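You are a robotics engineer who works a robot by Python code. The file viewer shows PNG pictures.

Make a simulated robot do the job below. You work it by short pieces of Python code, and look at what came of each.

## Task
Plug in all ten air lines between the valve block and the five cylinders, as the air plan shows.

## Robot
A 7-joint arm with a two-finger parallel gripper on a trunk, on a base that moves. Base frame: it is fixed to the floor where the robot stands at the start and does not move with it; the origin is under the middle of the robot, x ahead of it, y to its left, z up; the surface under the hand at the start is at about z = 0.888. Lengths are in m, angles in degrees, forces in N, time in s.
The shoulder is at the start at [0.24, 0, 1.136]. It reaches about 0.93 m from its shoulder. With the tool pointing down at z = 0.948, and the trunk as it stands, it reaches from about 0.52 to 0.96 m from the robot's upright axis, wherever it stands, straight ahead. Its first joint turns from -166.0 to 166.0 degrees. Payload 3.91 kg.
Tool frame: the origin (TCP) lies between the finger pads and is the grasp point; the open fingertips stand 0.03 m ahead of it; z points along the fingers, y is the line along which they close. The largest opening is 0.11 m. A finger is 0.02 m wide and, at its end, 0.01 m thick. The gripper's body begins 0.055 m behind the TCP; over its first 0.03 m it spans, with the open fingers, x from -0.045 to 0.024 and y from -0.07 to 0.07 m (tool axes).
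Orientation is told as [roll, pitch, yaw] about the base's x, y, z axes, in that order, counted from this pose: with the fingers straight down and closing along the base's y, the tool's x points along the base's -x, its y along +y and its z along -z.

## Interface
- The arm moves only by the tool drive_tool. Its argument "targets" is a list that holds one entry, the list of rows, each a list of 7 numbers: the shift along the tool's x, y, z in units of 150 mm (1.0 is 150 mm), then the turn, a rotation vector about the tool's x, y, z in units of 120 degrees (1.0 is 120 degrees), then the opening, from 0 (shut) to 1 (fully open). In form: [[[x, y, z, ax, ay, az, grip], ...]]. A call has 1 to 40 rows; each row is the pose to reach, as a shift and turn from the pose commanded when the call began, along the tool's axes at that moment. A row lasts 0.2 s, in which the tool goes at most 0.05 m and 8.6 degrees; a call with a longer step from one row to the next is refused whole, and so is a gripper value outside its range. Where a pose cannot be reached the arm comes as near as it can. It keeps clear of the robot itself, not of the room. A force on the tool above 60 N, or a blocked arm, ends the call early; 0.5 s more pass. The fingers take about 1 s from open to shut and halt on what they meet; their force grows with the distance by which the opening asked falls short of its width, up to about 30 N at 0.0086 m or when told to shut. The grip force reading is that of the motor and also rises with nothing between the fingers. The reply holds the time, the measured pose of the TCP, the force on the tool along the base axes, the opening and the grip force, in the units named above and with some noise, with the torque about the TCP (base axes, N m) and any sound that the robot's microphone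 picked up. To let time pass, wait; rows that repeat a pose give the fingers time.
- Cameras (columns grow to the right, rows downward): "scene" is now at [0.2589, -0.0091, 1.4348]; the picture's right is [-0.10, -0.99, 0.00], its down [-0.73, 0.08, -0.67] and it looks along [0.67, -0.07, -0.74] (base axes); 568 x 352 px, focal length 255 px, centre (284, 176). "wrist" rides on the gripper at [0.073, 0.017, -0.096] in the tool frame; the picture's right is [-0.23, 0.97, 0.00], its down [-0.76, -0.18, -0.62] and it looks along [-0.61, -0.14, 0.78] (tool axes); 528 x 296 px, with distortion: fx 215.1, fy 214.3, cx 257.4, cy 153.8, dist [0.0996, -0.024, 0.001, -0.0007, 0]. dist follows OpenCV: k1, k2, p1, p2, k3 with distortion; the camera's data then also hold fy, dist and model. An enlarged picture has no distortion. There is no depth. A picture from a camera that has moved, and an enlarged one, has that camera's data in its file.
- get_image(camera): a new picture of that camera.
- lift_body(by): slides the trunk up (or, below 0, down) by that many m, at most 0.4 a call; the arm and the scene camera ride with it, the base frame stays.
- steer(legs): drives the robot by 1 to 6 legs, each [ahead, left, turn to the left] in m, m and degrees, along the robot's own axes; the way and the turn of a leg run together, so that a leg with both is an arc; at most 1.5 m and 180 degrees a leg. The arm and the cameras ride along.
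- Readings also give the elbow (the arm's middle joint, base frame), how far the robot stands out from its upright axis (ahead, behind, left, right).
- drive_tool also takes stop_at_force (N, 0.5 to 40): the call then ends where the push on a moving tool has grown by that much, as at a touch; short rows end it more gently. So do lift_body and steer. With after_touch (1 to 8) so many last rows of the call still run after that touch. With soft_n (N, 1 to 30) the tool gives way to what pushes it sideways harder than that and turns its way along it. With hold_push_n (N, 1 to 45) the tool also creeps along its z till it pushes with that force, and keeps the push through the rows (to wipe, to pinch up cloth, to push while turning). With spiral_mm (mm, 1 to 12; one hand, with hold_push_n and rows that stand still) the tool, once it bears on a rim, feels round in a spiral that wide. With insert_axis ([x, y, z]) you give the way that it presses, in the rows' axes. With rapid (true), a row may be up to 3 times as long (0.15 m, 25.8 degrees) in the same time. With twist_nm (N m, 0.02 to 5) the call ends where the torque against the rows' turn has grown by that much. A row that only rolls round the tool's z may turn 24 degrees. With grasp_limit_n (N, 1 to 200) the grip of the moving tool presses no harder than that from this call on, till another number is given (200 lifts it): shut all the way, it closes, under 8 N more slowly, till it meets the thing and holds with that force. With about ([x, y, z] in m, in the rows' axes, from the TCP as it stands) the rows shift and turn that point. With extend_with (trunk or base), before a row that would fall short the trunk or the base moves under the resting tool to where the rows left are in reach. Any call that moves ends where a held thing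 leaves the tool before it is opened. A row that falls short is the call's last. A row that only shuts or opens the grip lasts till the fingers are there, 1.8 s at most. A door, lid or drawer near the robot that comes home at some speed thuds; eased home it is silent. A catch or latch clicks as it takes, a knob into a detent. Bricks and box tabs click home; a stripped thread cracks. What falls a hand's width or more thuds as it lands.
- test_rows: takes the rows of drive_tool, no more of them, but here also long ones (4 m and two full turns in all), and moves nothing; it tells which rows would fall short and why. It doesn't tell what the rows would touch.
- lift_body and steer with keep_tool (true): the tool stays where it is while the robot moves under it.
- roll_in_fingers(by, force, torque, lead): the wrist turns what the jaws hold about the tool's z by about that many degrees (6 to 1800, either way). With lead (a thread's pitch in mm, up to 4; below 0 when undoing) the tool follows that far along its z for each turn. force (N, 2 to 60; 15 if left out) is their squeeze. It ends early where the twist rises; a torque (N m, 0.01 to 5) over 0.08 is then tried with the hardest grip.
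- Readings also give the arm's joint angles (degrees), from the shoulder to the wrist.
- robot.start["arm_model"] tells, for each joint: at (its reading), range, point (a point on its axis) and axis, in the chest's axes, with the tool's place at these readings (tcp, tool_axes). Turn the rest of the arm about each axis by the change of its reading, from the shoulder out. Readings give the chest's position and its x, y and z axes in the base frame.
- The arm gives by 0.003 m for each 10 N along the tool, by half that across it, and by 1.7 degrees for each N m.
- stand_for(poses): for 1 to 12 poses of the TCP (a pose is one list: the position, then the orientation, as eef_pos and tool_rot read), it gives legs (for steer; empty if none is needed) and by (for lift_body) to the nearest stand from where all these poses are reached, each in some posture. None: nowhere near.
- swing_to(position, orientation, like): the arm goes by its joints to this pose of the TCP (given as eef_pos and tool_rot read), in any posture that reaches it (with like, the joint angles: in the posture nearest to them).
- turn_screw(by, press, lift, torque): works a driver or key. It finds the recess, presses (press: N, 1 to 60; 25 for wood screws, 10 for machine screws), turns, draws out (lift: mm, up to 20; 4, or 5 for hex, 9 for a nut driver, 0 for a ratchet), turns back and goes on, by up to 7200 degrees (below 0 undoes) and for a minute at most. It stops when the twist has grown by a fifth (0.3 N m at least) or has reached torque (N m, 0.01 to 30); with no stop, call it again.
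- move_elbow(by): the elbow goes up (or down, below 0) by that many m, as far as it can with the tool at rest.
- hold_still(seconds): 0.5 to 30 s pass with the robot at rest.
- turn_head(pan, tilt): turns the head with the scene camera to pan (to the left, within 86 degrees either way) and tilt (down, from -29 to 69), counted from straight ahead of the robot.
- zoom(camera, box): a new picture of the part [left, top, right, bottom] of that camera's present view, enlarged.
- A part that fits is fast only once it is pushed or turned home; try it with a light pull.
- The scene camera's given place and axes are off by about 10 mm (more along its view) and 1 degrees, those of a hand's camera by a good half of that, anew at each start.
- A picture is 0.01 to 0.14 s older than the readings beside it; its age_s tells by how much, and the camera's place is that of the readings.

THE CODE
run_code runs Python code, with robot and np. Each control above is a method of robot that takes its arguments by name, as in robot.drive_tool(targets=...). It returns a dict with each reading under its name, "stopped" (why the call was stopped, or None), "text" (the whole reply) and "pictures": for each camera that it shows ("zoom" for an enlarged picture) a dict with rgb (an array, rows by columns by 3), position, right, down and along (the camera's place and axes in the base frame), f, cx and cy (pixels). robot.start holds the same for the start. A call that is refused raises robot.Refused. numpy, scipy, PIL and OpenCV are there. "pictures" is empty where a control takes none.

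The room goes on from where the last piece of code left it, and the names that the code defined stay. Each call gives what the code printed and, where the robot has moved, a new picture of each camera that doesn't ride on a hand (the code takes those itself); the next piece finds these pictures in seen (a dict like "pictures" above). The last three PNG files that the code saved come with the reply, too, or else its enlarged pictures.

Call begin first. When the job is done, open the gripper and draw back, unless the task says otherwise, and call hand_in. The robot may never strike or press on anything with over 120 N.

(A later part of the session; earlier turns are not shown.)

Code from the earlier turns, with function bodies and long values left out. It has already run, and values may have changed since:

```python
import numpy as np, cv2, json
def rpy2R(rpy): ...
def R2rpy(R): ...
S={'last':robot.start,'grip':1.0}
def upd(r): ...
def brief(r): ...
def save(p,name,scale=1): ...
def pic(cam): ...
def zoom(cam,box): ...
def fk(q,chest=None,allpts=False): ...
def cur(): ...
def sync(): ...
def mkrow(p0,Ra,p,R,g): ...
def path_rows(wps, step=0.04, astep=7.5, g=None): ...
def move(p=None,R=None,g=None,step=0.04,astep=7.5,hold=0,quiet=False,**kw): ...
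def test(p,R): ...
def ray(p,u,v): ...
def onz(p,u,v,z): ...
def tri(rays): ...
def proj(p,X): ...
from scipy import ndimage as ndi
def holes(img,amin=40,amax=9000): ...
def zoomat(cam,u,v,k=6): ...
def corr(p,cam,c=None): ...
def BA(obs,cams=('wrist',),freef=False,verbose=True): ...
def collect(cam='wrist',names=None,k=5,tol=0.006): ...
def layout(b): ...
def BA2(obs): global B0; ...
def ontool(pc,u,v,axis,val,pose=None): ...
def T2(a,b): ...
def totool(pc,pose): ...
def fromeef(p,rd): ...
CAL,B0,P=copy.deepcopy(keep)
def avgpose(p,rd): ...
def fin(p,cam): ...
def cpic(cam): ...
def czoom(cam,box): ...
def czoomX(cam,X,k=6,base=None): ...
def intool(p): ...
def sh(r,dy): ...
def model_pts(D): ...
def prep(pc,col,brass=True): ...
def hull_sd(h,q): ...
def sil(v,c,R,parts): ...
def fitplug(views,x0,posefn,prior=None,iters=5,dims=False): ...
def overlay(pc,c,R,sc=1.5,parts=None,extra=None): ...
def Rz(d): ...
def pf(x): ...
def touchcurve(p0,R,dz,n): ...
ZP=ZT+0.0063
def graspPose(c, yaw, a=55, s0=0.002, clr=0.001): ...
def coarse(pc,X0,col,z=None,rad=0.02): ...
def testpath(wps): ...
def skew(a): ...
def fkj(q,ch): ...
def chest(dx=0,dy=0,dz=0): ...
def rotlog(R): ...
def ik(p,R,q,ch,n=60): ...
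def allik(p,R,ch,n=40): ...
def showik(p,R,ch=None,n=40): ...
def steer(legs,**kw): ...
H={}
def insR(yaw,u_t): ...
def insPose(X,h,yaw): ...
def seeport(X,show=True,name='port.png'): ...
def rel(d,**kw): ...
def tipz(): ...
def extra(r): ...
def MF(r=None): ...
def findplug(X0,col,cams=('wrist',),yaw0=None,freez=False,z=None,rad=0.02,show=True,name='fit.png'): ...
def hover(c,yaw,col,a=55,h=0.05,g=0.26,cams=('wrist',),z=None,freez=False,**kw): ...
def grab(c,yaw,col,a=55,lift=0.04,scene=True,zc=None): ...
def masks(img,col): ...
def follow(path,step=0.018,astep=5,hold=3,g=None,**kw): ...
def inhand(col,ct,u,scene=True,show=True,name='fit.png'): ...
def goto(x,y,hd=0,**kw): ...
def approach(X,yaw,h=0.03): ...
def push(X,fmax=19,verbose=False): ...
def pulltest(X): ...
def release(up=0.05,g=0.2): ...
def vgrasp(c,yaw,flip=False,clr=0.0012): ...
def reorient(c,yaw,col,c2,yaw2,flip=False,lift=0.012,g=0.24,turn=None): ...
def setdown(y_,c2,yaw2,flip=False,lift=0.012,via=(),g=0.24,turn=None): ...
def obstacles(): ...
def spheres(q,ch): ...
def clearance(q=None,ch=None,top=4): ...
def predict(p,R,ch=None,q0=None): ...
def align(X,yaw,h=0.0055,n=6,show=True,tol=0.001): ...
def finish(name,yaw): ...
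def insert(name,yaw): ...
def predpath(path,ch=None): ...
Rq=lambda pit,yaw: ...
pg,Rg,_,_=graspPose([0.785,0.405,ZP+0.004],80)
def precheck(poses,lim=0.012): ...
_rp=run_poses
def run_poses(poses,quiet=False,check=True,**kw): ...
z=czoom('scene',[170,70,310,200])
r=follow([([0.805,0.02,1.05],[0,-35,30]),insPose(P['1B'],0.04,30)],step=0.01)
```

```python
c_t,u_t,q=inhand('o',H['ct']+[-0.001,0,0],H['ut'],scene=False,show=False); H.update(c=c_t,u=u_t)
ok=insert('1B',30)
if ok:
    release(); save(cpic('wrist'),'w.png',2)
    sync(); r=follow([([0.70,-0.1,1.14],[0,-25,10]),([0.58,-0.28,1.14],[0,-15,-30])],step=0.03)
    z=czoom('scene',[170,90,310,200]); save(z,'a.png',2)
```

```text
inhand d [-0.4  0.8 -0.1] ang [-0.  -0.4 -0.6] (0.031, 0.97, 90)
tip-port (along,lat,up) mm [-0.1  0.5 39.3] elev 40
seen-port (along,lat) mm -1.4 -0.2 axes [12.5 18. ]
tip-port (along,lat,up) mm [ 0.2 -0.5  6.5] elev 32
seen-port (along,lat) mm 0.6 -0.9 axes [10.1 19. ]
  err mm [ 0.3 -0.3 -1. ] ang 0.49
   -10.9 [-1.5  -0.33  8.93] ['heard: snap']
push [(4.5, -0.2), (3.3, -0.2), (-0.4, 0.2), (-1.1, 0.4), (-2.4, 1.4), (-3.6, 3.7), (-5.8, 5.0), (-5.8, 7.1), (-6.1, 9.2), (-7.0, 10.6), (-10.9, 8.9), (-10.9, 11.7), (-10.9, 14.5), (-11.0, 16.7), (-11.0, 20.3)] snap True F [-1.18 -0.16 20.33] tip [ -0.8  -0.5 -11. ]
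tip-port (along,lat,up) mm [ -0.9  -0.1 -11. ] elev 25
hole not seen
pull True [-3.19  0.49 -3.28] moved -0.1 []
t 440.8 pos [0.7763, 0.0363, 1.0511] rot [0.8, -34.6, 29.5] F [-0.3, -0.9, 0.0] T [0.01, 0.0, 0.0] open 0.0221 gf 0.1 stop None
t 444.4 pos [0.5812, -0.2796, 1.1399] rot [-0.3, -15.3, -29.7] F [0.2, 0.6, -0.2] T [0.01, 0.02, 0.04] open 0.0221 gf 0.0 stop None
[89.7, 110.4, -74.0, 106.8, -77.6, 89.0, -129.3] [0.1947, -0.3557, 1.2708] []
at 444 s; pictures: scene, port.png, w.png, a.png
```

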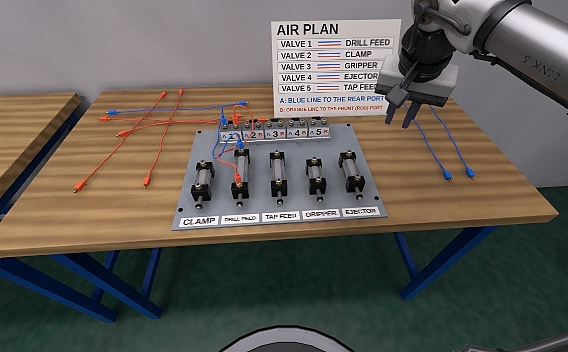

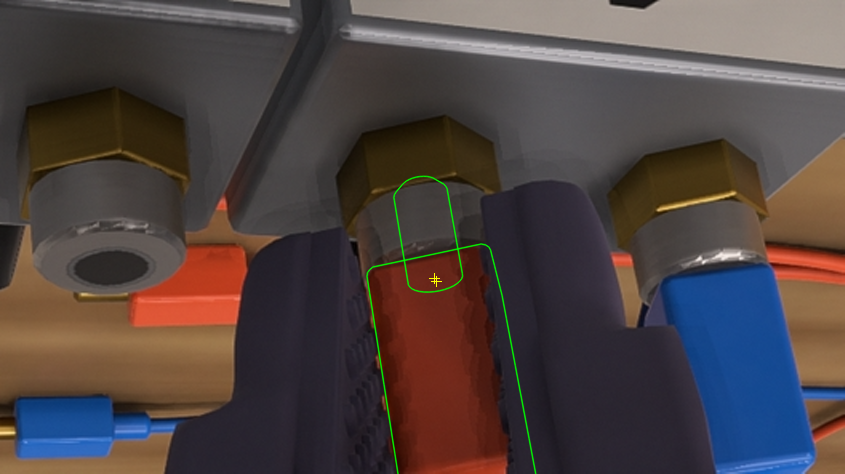

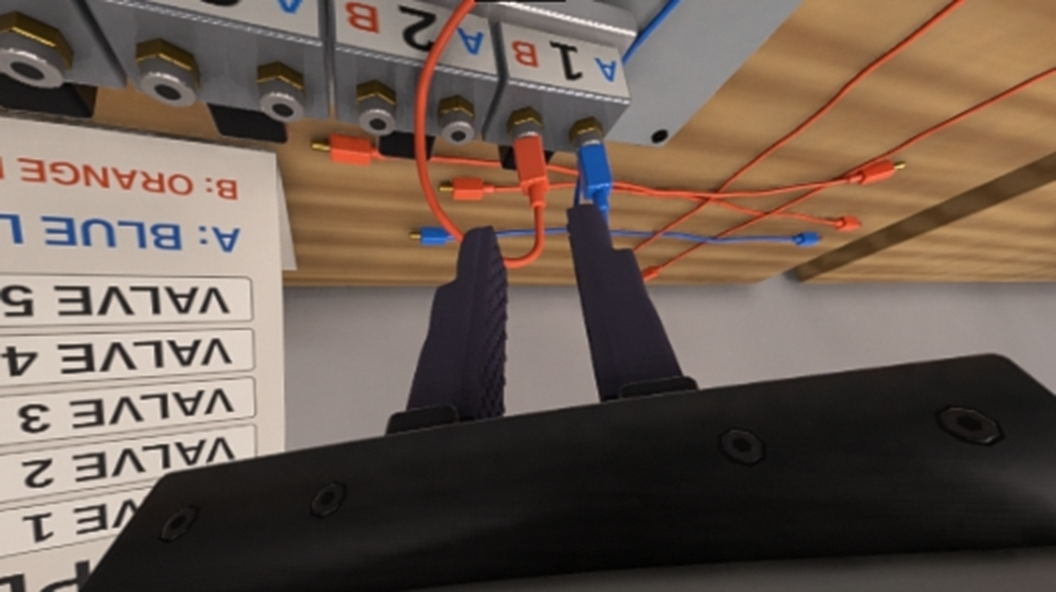

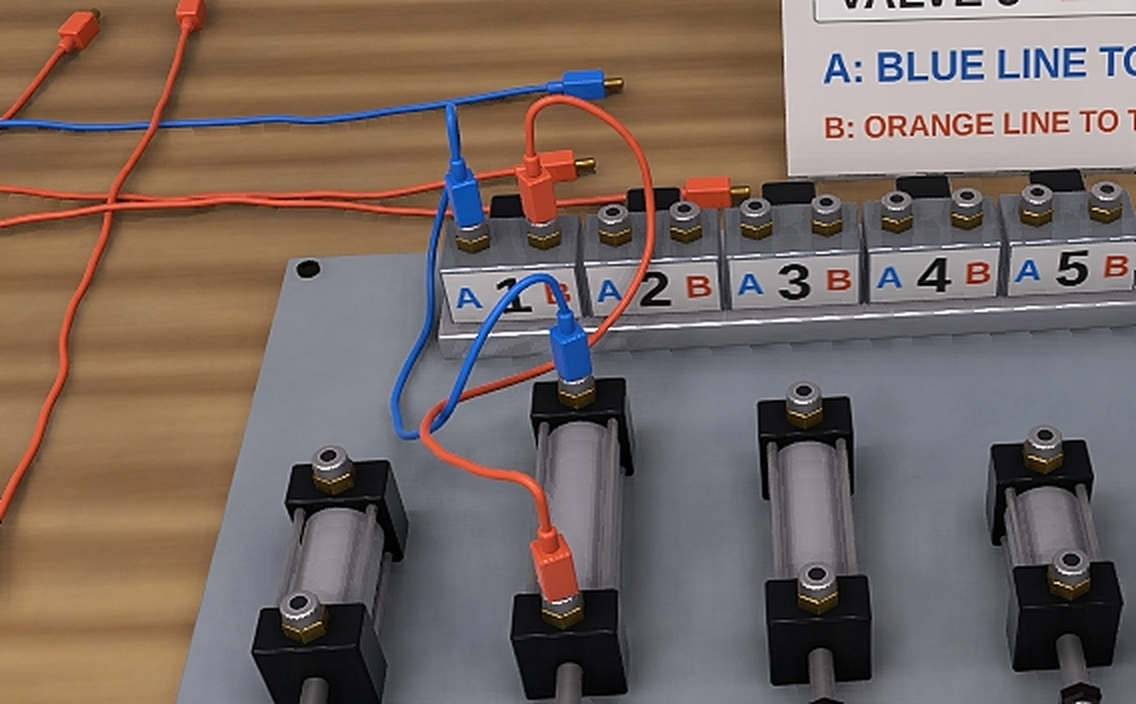

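```python
def hose3d(pcs,col,lo,hi,res=0.002):
    g=[np.arange(lo[i],hi[i],res) for i in range(3)]; G=np.stack(np.meshgrid(*g,indexing='ij'),-1).reshape(-1,3); ok=np.ones(len(G),bool)
    for pc in pcs:
        m=masks(pc['rgb'],col)[0]; m=ndi.binary_dilation(m,iterations=1); uv=np.round(proj(pc,G[ok])).astype(int); Hh,W=m.shape
        ins=(uv[:,0]>=0)&(uv[:,0]<W)&(uv[:,1]>=0)&(uv[:,1]<Hh); v=np.zeros(len(uv),bool); v[ins]=m[uv[ins,1],uv[ins,0]]; ok[np.nonzero(ok)[0][~v]]=False
    return G[ok]
def topview(sets,name='top.png',x=(0.55,0.92),y=(-0.35,0.3),sc=1600):
    im=np.full((int((x[1]-x[0])*sc),int((y[1]-y[0])*sc),3),255,np.uint8); px=lambda p:(int((y[1]-p[1])*sc),int((x[1]-p[0])*sc))
    for n,p in P.items(): cv2.circle(im,px(p),int(0.007*sc),(0,0,0),1); cv2.putText(im,n,(px(p)[0]-12,px(p)[1]-14),0,0.4,(0,0,0))
    for G in sets:
        for p in G[np.argsort(G[:,2])]:
            t=np.clip((p[2]-0.88)/0.16,0,1); c=cv2.applyColorMap(np.uint8([[t*255]]),cv2.COLORMAP_JET)[0,0][::-1]; cv2.circle(im,px(p),2,tuple(int(a) for a in c),-1)
    save(im,name)
v1=czoom('scene',[170,90,310,200])
sync(); r=follow([([0.76,-0.02,1.10],[0,5,-20])],step=0.03,g=0.0)
v2=czoom('wrist',[130,0,450,180]); save(v2,'a.png',2)
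r=follow([([0.76,-0.08,1.08],[0,0,30])],step=0.03,g=0.0)
v3=czoom('wrist',[130,0,450,180]); save(v3,'b.png',2)
G=hose3d([v1,v2,v3],'o',(0.70,-0.03,0.885),(0.88,0.16,1.05)); topview([G]); print(len(G))
for zz in np.arange(0.90,1.04,0.015):
    m=(abs(G[:,2]-zz)<0.004)&(G[:,1]<0.055)
    if m.any(): print(round(zz,3),G[m].mean(0).round(3),m.sum())
```

```text
t 447.4 pos [0.7618, -0.0224, 1.1016] rot [0.1, 5.0, -20.1] F [-0.2, -0.1, -0.5] T [0.02, 0.01, 0.0] open 0.0 gf 23.8 stop None
[35.1, 107.7, -88.9, 65.9, -70.1, 101.2, -127.3] [0.4602, -0.1869, 1.2462] []
  precheck: IK doubtful at 9 [  40.   92.  -69.   73.  -94.  111. -172.]
NOTE: None ['out of reach, approached as far as the arm can: row 11 (row 11: joint 7 at its end (1 is at the shoulder); short by 0.005 m and 5.0 degrees)']
t 450.1 pos [0.7576, -0.0779, 1.082] rot [0.3, 0.5, 24.5] F [0.1, -0.3, 0.0] T [0.01, 0.0, 0.03] open 0.0 gf 23.4 stop None
[39.7, 90.8, -67.3, 72.7, -95.9, 112.1, -172.7] [0.4576, -0.2245, 1.1552] []
3914
0.915 [0.794 0.04  0.916] 75
0.93 [0.805 0.028 0.93 ] 119
0.945 [0.819 0.022 0.945] 65
0.96 [0.831 0.024 0.96 ] 103
0.975 [0.828 0.018 0.975] 44
0.99 [0.83  0.023 0.99 ] 87
1.005 [0.833 0.032 1.005] 69
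1.02 [0.791 0.018 1.02 ] 22
at 450 s; pictures: scene, a.png, b.png, top.png
```

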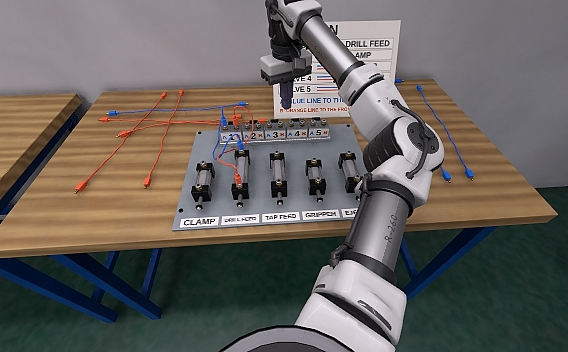

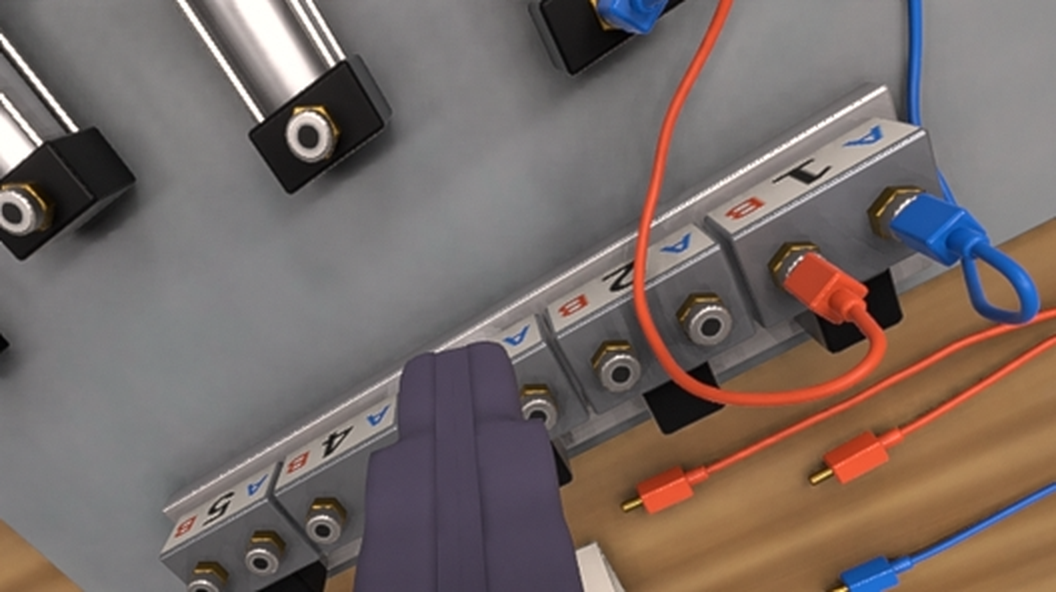

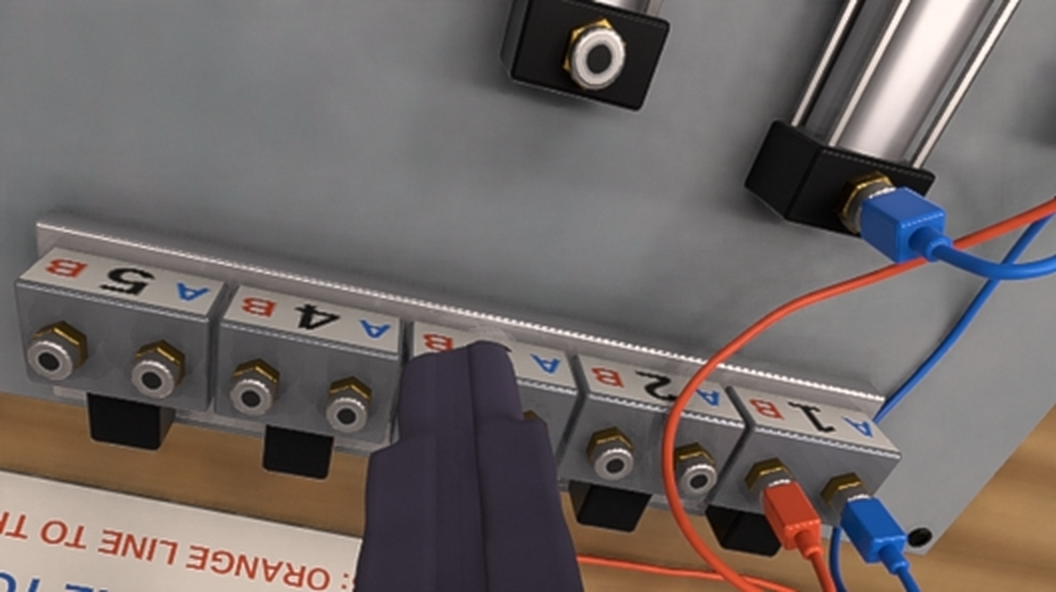

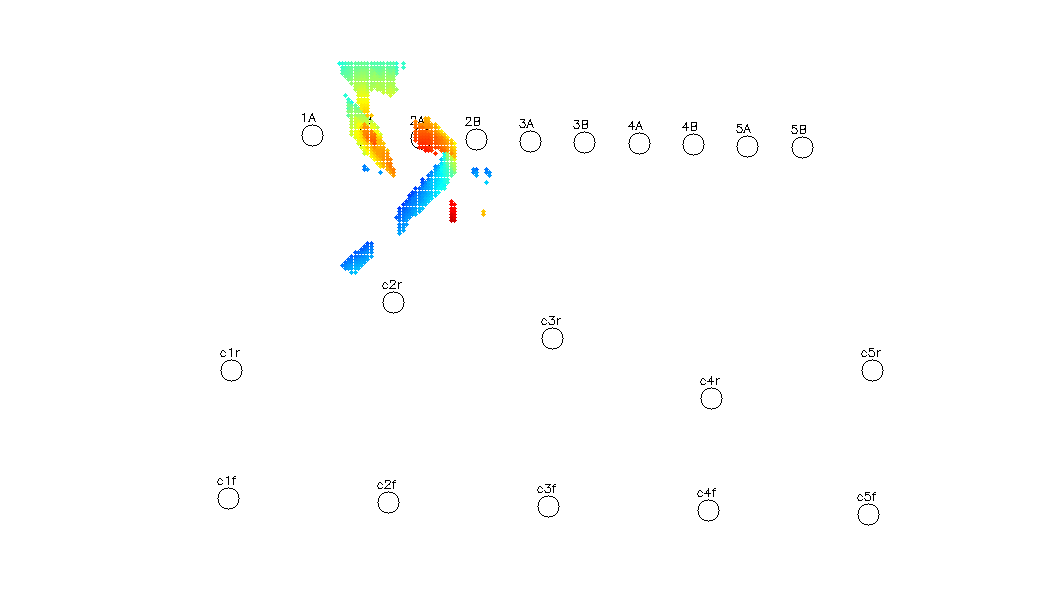

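```python
sync(); r=follow([([0.76,-0.02,1.10],[0,0,-10])],step=0.03)
r=goto(0.0,0.0,keep_tool=True)
r=follow([([0.865,0.008,1.08],[0,-5,-10])],step=0.02)
r=follow([([0.865,0.008,1.003],[0,-5,-10]),([0.81,0.018,1.0],[0,-3,-10]),([0.783,0.045,0.99],[0,0,-10]),([0.785,0.10,0.99],[0,0,-10])],step=0.006,stop_at_force=4)
save(cpic('wrist'),'a.png',2)
r=follow([([0.785,0.085,0.995],[0,0,-10]),([0.785,0.08,1.08],[0,0,-10])],step=0.008,stop_at_force=4)
r=follow([([0.72,0.03,1.09],[0,0,-10])],step=0.02)
save(czoom('wrist',[100,0,450,200]),'w.png',2)
```

```text
t 452.2 pos [0.7618, -0.0207, 1.1008] rot [0.0, -0.4, -10.1] F [0.0, 0.0, 0.4] T [0.02, -0.03, 0.03] open 0.0 gf 23.4 stop None
[36.9, 102.0, -79.8, 72.1, -81.7, 102.9, -132.7] [0.4601, -0.2015, 1.2197] []
t 454.7 pos [0.7623, -0.0228, 1.1001] rot [0.0, -0.4, -10.1] F [-1.2, -0.7, -0.2] T [0.01, 0.01, 0.0] open 0.0 gf 23.1 stop None
[0.0036, -0.0022, 0.1] [0.1419, -0.0012, 1.1376]
t 456.5 pos [0.8641, 0.0074, 1.0791] rot [-0.1, -4.9, -9.9] F [0.3, 0.4, -0.8] T [-0.01, 0.01, 0.02] open 0.0 gf 23.5 stop None
[36.0, 102.6, -84.2, 72.4, -83.3, 96.0, -132.6] [0.5478, -0.1797, 1.217] []
t 466.8 pos [0.7841, 0.1004, 0.9908] rot [0.0, -0.1, -10.0] F [0.8, -0.6, 0.4] T [-0.02, 0.02, 0.01] open 0.0 gf 23.4 stop None
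[35.3, 96.8, -88.3, 91.2, -83.2, 91.5, -113.8] [0.5541, -0.1794, 1.1827] []
t 471.6 pos [0.785, 0.0794, 1.0789] rot [0.0, -0.1, -10.0] F [-0.3, 0.4, -0.2] T [0.0, 0.0, -0.04] open 0.0 gf 23.7 stop None
[36.8, 103.3, -82.0, 87.9, -77.0, 98.2, -116.9] [0.5453, -0.1823, 1.2224] []
t 473.3 pos [0.7182, 0.0303, 1.088] rot [0.0, -0.1, -10.0] F [-0.3, -0.6, 0.4] T [-0.04, -0.02, 0.01] open 0.0 gf 23.2 stop None
[49.8, 103.5, -77.4, 103.2, -73.9, 98.7, -113.7] [0.4918, -0.2457, 1.2308] []
at 473 s; pictures: scene, a.png, w.png
```

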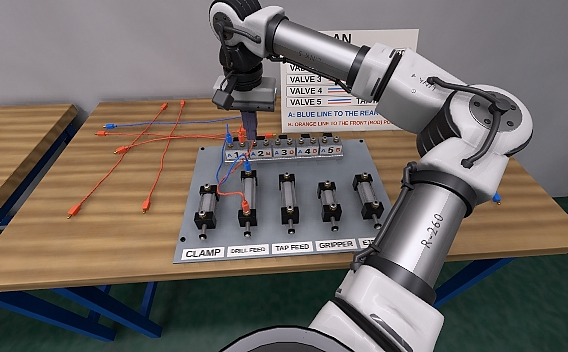

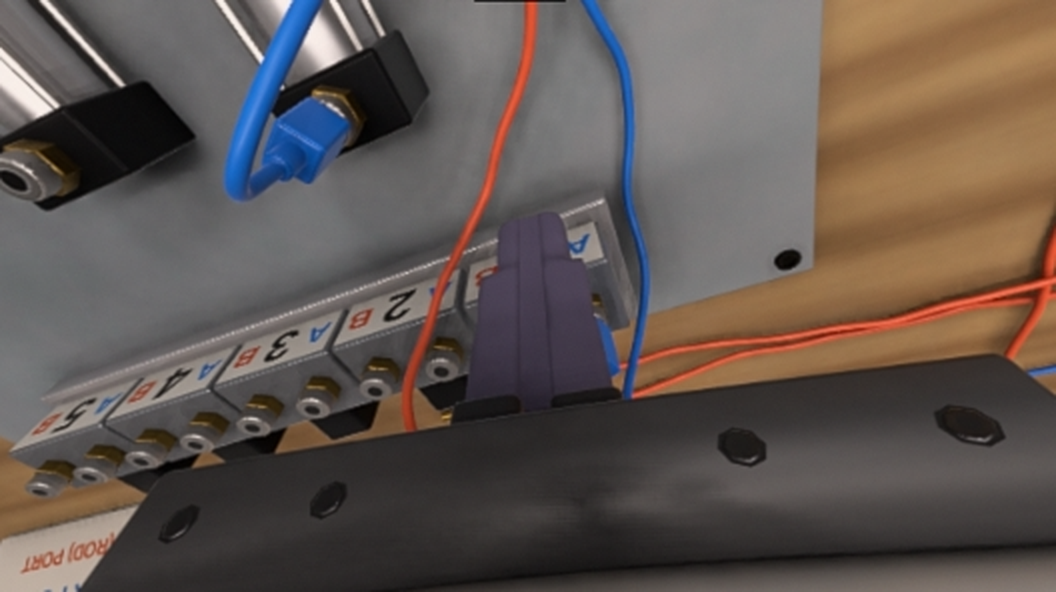

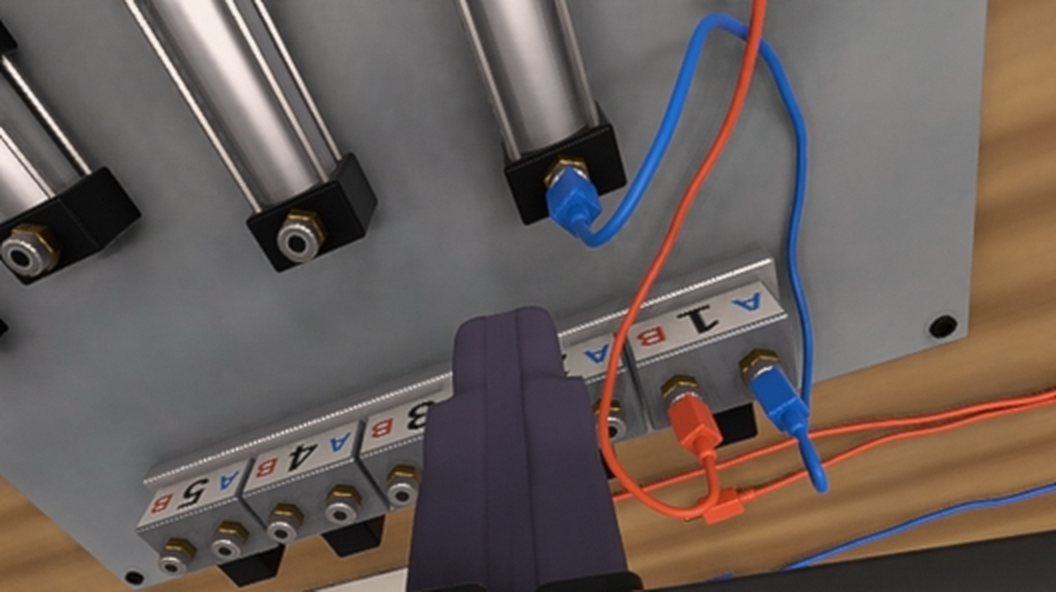

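```python
v2=czoom('wrist',[230,0,460,190])
sync(); r=follow([([0.79,-0.06,1.07],[0,-10,35])],step=0.03) if False else follow([([0.80,0.17,1.09],[0,0,-90])],step=0.03)
v3=czoom('wrist',[130,0,450,180]); save(v3,'b.png',2)
r=follow([([0.68,-0.15,1.14],[0,-10,-30])],step=0.03)
v1=czoom('scene',[200,105,290,215]); save(v1,'a.png',2)
G=hose3d([v1,v2,v3],'o',(0.70,-0.03,0.885),(0.88,0.16,1.05)); topview([G]); print(len(G))
for zz in np.arange(0.90,1.04,0.015):
    m=(abs(G[:,2]-zz)<0.004)&(G[:,1]<0.06)
    if m.any(): print(round(zz,3),G[m].mean(0).round(3),m.sum())
```

```text
t 477.4 pos [0.8012, 0.1714, 1.0923] rot [-0.3, -0.1, -90.0] F [0.2, 0.0, -0.2] T [0.01, -0.01, -0.03] open 0.0 gf 23.3 stop None
[23.1, 109.9, -90.4, 77.0, -70.3, 94.3, -35.4] [0.5697, -0.1007, 1.2599] []
t 480.7 pos [0.6814, -0.1508, 1.1417] rot [0.1, -10.2, -30.0] F [-0.5, -0.2, -0.8] T [-0.02, 0.06, 0.01] open 0.0 gf 23.4 stop None
[75.4, 105.8, -69.6, 108.9, -77.5, 99.4, -112.9] [0.3591, -0.3258, 1.2471] []
2149
0.945 [0.839 0.036 0.946] 4
0.96 [0.84  0.034 0.961] 37
0.975 [0.839 0.037 0.975] 34
0.99 [0.833 0.045 0.99 ] 124
1.005 [0.83  0.052 1.005] 48
at 481 s; pictures: scene, b.png, a.png, top.png
```

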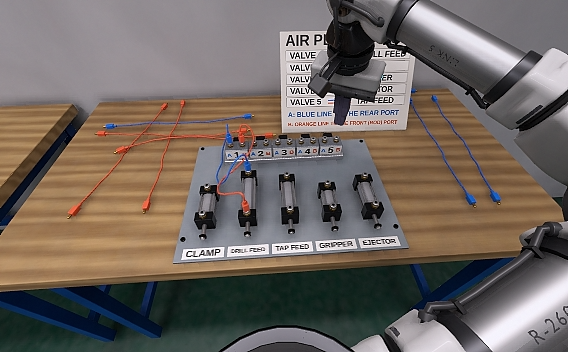

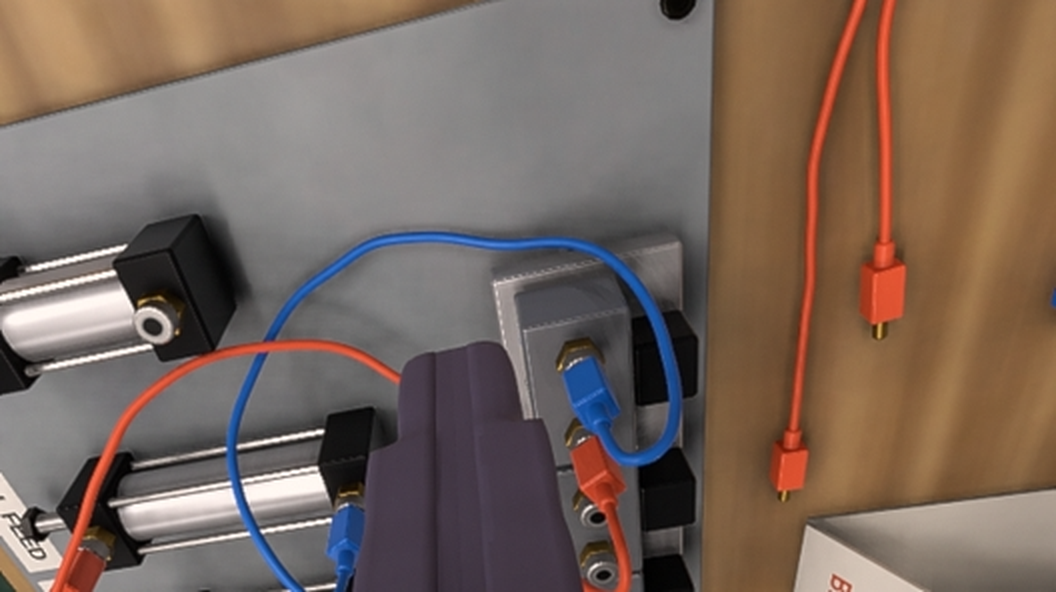

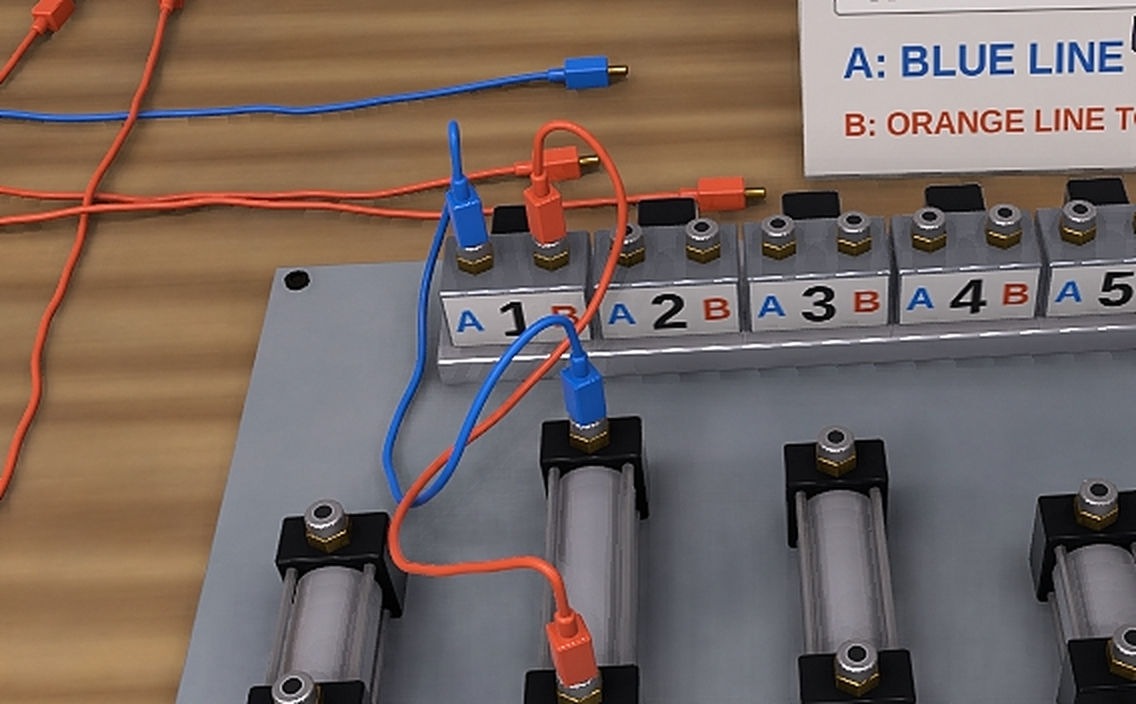

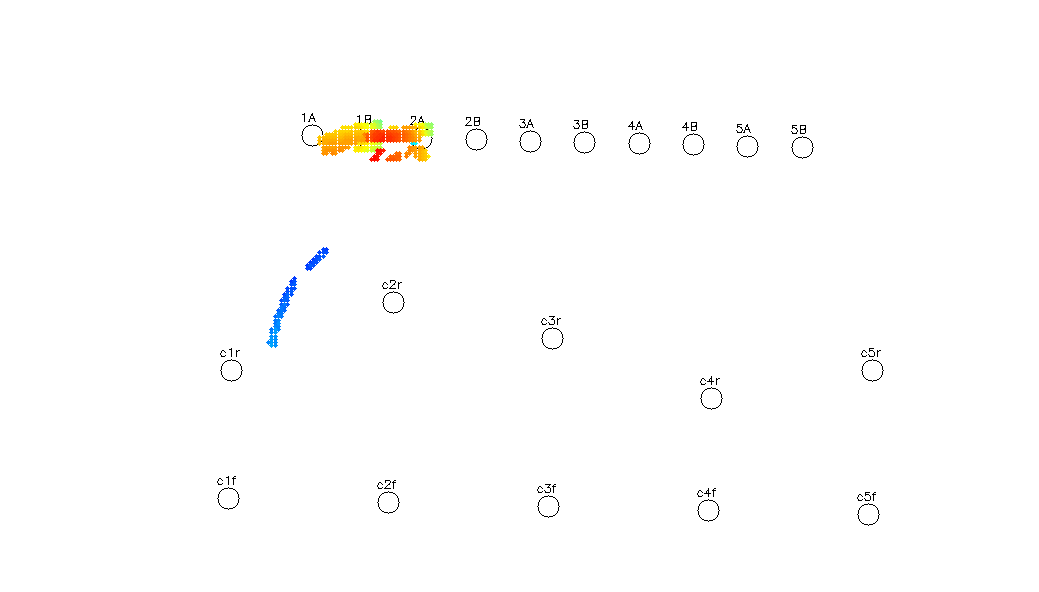

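```python
b=cpic('scene'); c,yaw,_=findplug(onz(b,146,204,ZP),'o',('scene',),rad=0.03,name='a.png')
p,R,_,_=graspPose(c,yaw)
sync(); r=follow([([0.68,0.10,1.15],[0,10,-5])],step=0.035,g=0.26)
r=goto(0.0,0.22)
predpath([(p+[0,0,0.05],R),(p,R)])
```

```text
plug [683.7 322.2 885.5 179.9  -0.1   0.2] (0.021, 0.99, 197)
t 483.0 pos [0.6837, 0.0999, 1.1494] rot [0.0, 10.1, -5.2] F [0.7, 0.0, -0.6] T [0.0, 0.01, 0.03] open 0.0292 gf 0.1 stop None
[40.3, 109.1, -74.5, 96.6, -59.0, 106.2, -111.1] [0.5219, -0.1953, 1.2652] []
t 485.5 pos [0.6803, 0.3255, 1.1498] rot [0.0, 10.1, -5.3] F [0.7, 0.0, 0.1] T [-0.02, 0.01, -0.01] open 0.0292 gf 0.0 stop None
[0.0012, 0.225, -0.2] [0.139, 0.2252, 1.1359]
  predict True [  22.   98. -112.   67.  -37.  115. -136.] [0.58 0.12 1.17] [(('body', 'table'), 0.092), (('elbow', 'arcs'), 0.094), (('flange', 'table'), 0.108), (('body', 'cyl'), 0.112)]
  predict True [  21.   93. -115.   64.  -41.  112. -139.] [0.59 0.13 1.14] [(('body', 'table'), 0.042), (('flange', 'table'), 0.058), (('elbow', 'arcs'), 0.07), (('wrist', 'table'), 0.076)]
at 485 s; pictures: scene, a.png
```

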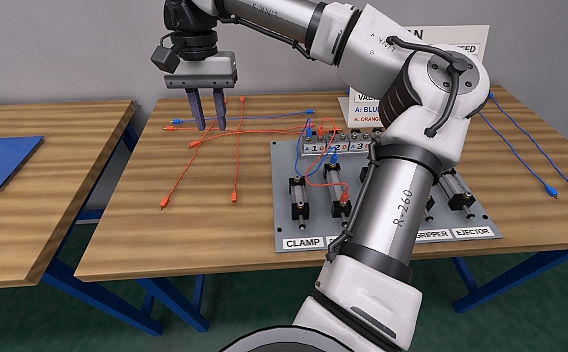

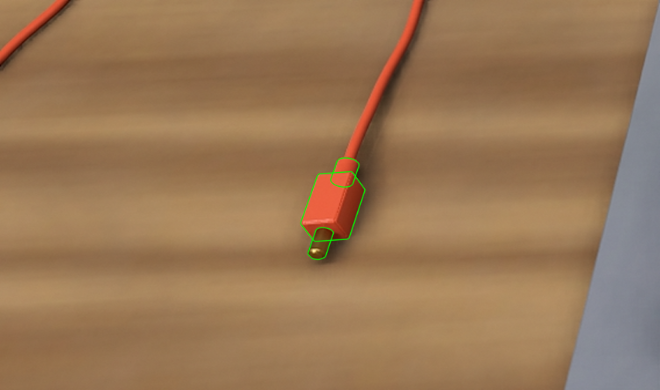

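```python
sync(); r=follow([([0.88,0.36,1.03],[0,0,-5])],step=0.03)
b=cpic('wrist'); save(b,'w.png',2)
ims=[]
for X_ in ([0.95,0.32,0.883],[1.055,0.33,0.883],[0.92,0.45,0.883],[0.99,0.44,0.883],[1.06,0.42,0.883],[0.96,0.22,0.883]):
    ims.append(czoomX('wrist',np.array(X_),4,b)['rgb'])
save(np.vstack([np.hstack(ims[i:i+2]) for i in(0,2,4)]),'a.png')
```

```text
t 487.7 pos [0.8798, 0.3605, 1.0297] rot [-0.2, 0.3, -5.0] F [0.5, -0.1, -0.3] T [-0.01, -0.03, 0.02] open 0.0292 gf 0.0 stop None
[17.6, 99.7, -90.0, 58.5, -81.6, 95.5, -133.8] [0.5903, 0.1491, 1.1981] []
at 488 s; pictures: scene, w.png, a.png
```

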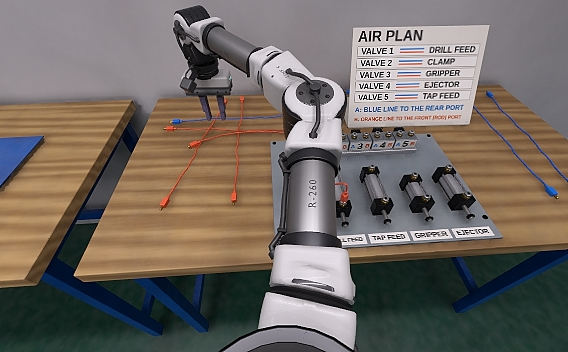

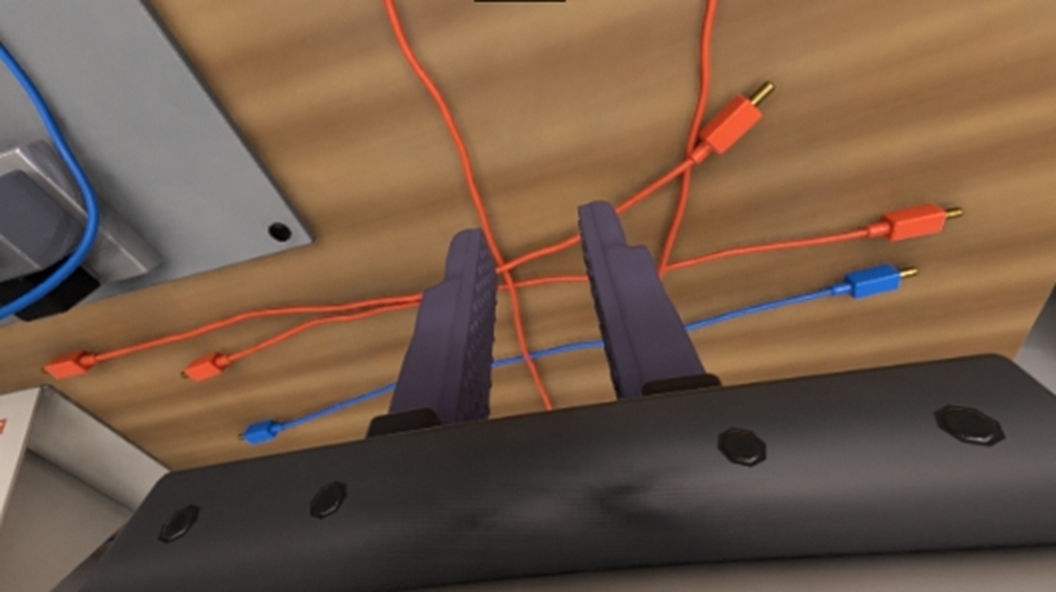

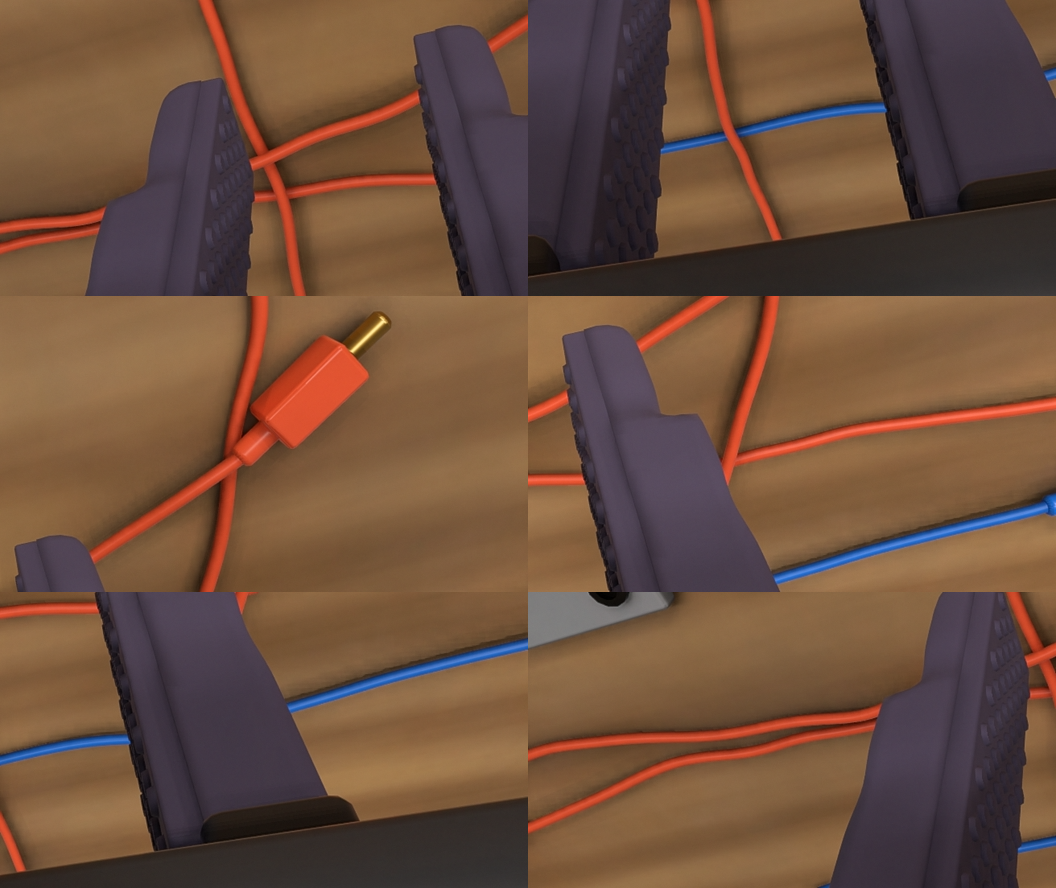

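```python
c,yaw,_=findplug([0.90,0.47],'o',('wrist',),rad=0.03)
def graspPose(c,yaw,a=55,s0=None,clr=0.001):
    s0=S.get('s0',0.002) if s0 is None else s0
    R=rpy2R([0,a,yaw-180]); ar=np.radians(a)
    u=np.array([np.cos(ar),0,np.sin(ar)]); up=np.array([np.sin(ar),0,-np.cos(ar)])
    ct=np.array([-0.010,0,0.030])-s0*u+(0.0063-clr)*up
    return np.array(c)-R@ct,R,ct,u
p,R,_,_=graspPose(c,yaw)
for dx,dy in((0.10,0.05),(0.12,0.2),(0.12,0.3)):
    print(dx,dy); predpath([([0.88,0.42,1.03],[0,20,-35]),(p+[0,0,0.05],R),(p,R)],ch=chest(dx,dy))
```

```text
plug [908.3 458.8 886.  124.2   0.5   0.3] (0.052, 0.91, 211)
0.1 0.05
  predict True [ 28.  96. -85.  75. -65.  99. -95.] [0.67 0.14 1.18] [(('elbow', 'arcs'), 0.118), (('upper', 'arcs'), 0.128), (('elbow', 'plugs'), 0.143), (('upper', 'plugs'), 0.153)]
  predict True [ 23.  79. -80.  53. -50.  96. -92.] [0.68 0.17 1.07] [(('elbow', 'cyl'), 0.051), (('fore', 'arcs'), 0.055), (('elbow', 'arcs'), 0.06), (('fore', 'plugs'), 0.072)]
  predict True [ 22.  76. -82.  50. -51.  94. -97.] [0.68 0.17 1.05] [(('elbow', 'cyl'), 0.03), (('body', 'table'), 0.042), (('fore', 'arcs'), 0.05), (('upper', 'cyl'), 0.055)]
0.12 0.2
  predict True [  46.   97.  -85.   83.  -65.  102. -105.] [0.63 0.19 1.18] [(('elbow', 'arcs'), 0.139), (('elbow', 'cyl'), 0.159), (('elbow', 'plugs'), 0.162), (('upper', 'arcs'), 0.165)]
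  predict True [  39.   81.  -84.   57.  -47.  103. -100.] [0.66 0.23 1.08] [(('elbow', 'cyl'), 0.075), (('body', 'table'), 0.092), (('fore', 'arcs'), 0.098), (('upper', 'cyl'), 0.105)]
  predict True [  38.   77.  -86.   54.  -50.  102. -104.] [0.66 0.24 1.06] [(('body', 'table'), 0.042), (('flange', 'table'), 0.058), (('elbow', 'cyl'), 0.06), (('wrist', 'table'), 0.077)]
0.12 0.3
  predict True [  53.   97.  -85.   78.  -66.  105. -116.] [0.6  0.26 1.18] [(('elbow', 'cyl'), 0.179), (('elbow', 'arcs'), 0.186), (('body', 'table'), 0.192), (('upper', 'cyl'), 0.203)]
  predict True [  41.   83.  -85.   45.  -48.  113. -110.] [0.65 0.32 1.09] [(('body', 'table'), 0.092), (('flange', 'table'), 0.108), (('wrist', 'table'), 0.127), (('elbow', 'table'), 0.133)]
  predict True [  39.   79.  -87.   42.  -51.  112. -115.] [0.65 0.33 1.07] [(('body', 'table'), 0.042), (('flange', 'table'), 0.058), (('wrist', 'table'), 0.077), (('fore', 'table'), 0.097)]
at 488 s; pictures: fit.png
```

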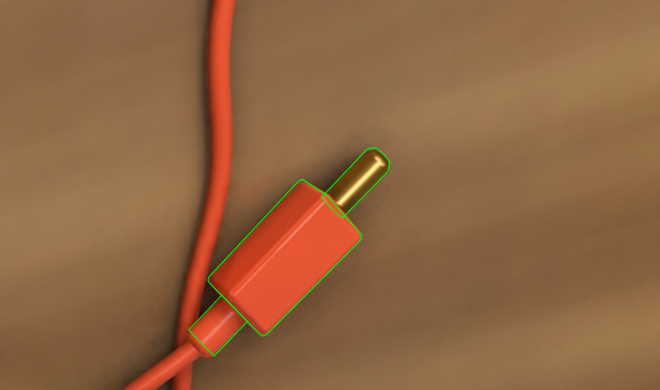

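```python
r=goto(0.11,0.42,keep_tool=True)
r=upd(robot.move_elbow(by=0.1)); sync(); print(r['joint angles'],r['elbow'])
S['s0']=0.004
c,yaw=hover(c,yaw,'o',g=0.175,step=0.025); print(clearance()); predict(*graspPose(c,yaw)[:2])
```

```text
t 493.0 pos [0.8804, 0.3624, 1.0295] rot [-0.1, 0.2, -5.0] F [-0.6, 1.4, 1.1] T [0.02, -0.03, -0.01] open 0.0292 gf 0.1 stop None
[0.1079, 0.423, -0.1] [0.2487, 0.4235, 1.1365]
[52.7, 118.3, -103.0, 93.4, -61.7, 77.1, -140.9] [0.5688, 0.1895, 1.299]
t 496.8 pos [0.9156, 0.445, 0.955] rot [0.1, 55.1, -55.8] F [-0.5, -0.6, -0.1] T [0.01, -0.02, 0.01] open 0.019 gf 0.0 stop None
[36.2, 89.7, -101.4, 53.1, -31.0, 98.8, -108.0] [0.6613, 0.2395, 1.127]
plug [908.  457.1 886.1 122.7  -1.5   0.3] (0.116, 0.84, 206)
[(('body', 'table'), 0.092), (('flange', 'table'), 0.108), (('fore', 'arcs'), 0.117), (('elbow', 'cyl'), 0.121)]
  predict True [  36.   86. -103.   52.  -33.   96. -110.] [0.66 0.24 1.1 ] [(('body', 'table'), 0.042), (('flange', 'table'), 0.059), (('wrist', 'table'), 0.077), (('elbow', 'cyl'), 0.099)]
at 497 s; pictures: scene, fit.png
```

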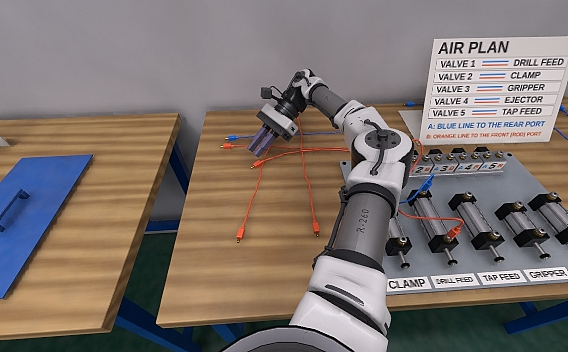

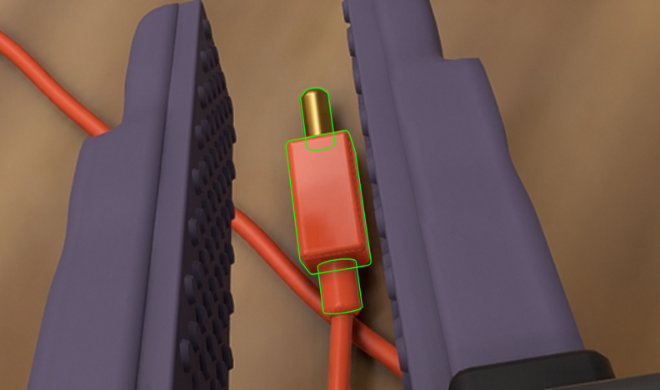

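```python
def masks(img,col):
    f=cv2.GaussianBlur(img.astype(np.float32),(0,0),0.7)+1; R,G,B=f[...,0],f[...,1],f[...,2]
    if col=='o': m=(((R-G)/R>0.42)&(R>45)&(B<R*0.6))|(((R-G)/R>0.28)&((G-B)/R<0.11)&(R>150)&(G>=B*0.97))
    else: m=(B>R*1.55)&(B>35)&(G>R*1.08)&(B>G*1.2)
    br=(B/R<0.40)&((R-G)/R<0.36)&(R>35)&(R>=G*0.95)
    fg=(B>G*1.08)&(R>G*1.0)&(R<B*1.08)&(B<190)
    return m,br,fg
c,yaw,_=findplug(c,'o',('wrist',),show=False)
ok=grab(c,yaw,'o'); S['s0']=0.002
```

```text
plug [908.  457.  886.1 122.7  -1.5   0.4] (0.128, 0.83, 211)
t 499.3 pos [0.916, 0.4439, 0.9066] rot [-0.5, 54.8, -58.0] F [-0.9, 0.1, 2.6] T [0.01, 0.09, -0.01] open 0.0191 gf 1.2 stop None
  at [-0.  -0.6  1. ]
t 500.7 pos [0.916, 0.4438, 0.9063] rot [-0.3, 54.9, -58.0] F [-0.5, -0.7, 2.5] T [0.05, 0.0, -0.04] open 0.0119 gf 29.7 stop None
t 501.8 pos [0.9158, 0.4446, 0.9456] rot [-0.4, 54.7, -58.1] F [-0.3, -0.7, -0.1] T [0.02, -0.02, 0.04] open 0.0119 gf 29.8 stop None
  scene says [-0.8 -0.2 -0.2] (0.077, 0.99, 80)
inhand d [ 0.4  0.6 -0.3] ang [-0.7 -3.4 -0.3] (0.046, 1.0, 100)
at 502 s; pictures: scene, fit.png
```

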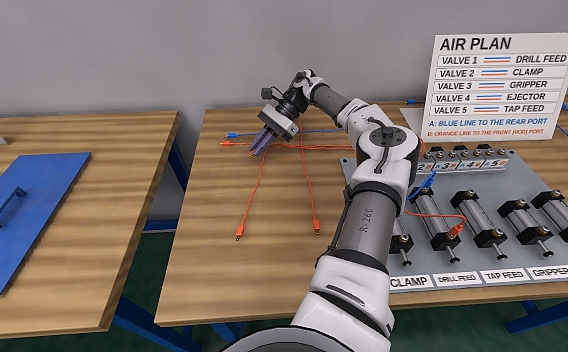

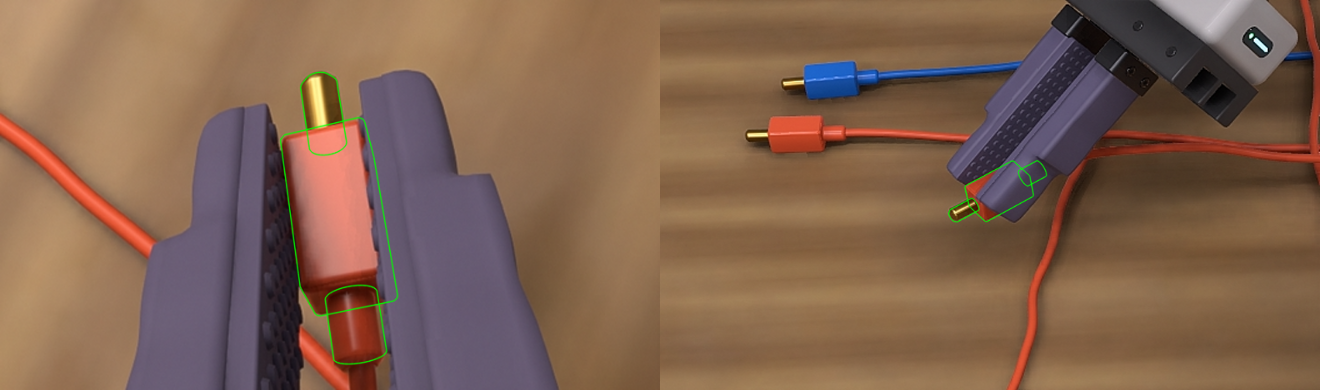

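```python
path=[([0.90,0.44,1.05],[0,25,-45]),([0.90,0.44,1.14],[0,-15,-25])]
sync(); r=follow(path,step=0.015)
z=czoom('scene',[180,70,440,230]); save(z,'a.png',2)
path=[([0.88,0.46,1.26],[0,-55,-5]),([0.84,0.50,1.39],[0,-78,0])]
print(testpath(path)); r=follow(path,step=0.012,hold=6)
```

```text
t 505.9 pos [0.8992, 0.4382, 1.1416] rot [0.2, -14.8, -24.7] F [-0.7, -1.0, 0.5] T [-0.02, 0.03, -0.01] open 0.0119 gf 30.4 stop None
[46.7, 113.5, -80.1, 92.9, -80.1, 93.5, -106.8] [0.6003, 0.2052, 1.2752] []
every row is in reach
t 512.4 pos [0.8403, 0.4986, 1.3914] rot [0.1, -78.1, 0.3] F [-0.7, 0.8, 0.3] T [-0.01, -0.02, -0.01] open 0.0119 gf 29.7 stop None
[51.8, 110.1, -48.1, 118.2, -125.4, 87.8, -114.0] [0.5702, 0.1771, 1.2734] []
at 512 s; pictures: scene, a.png
```

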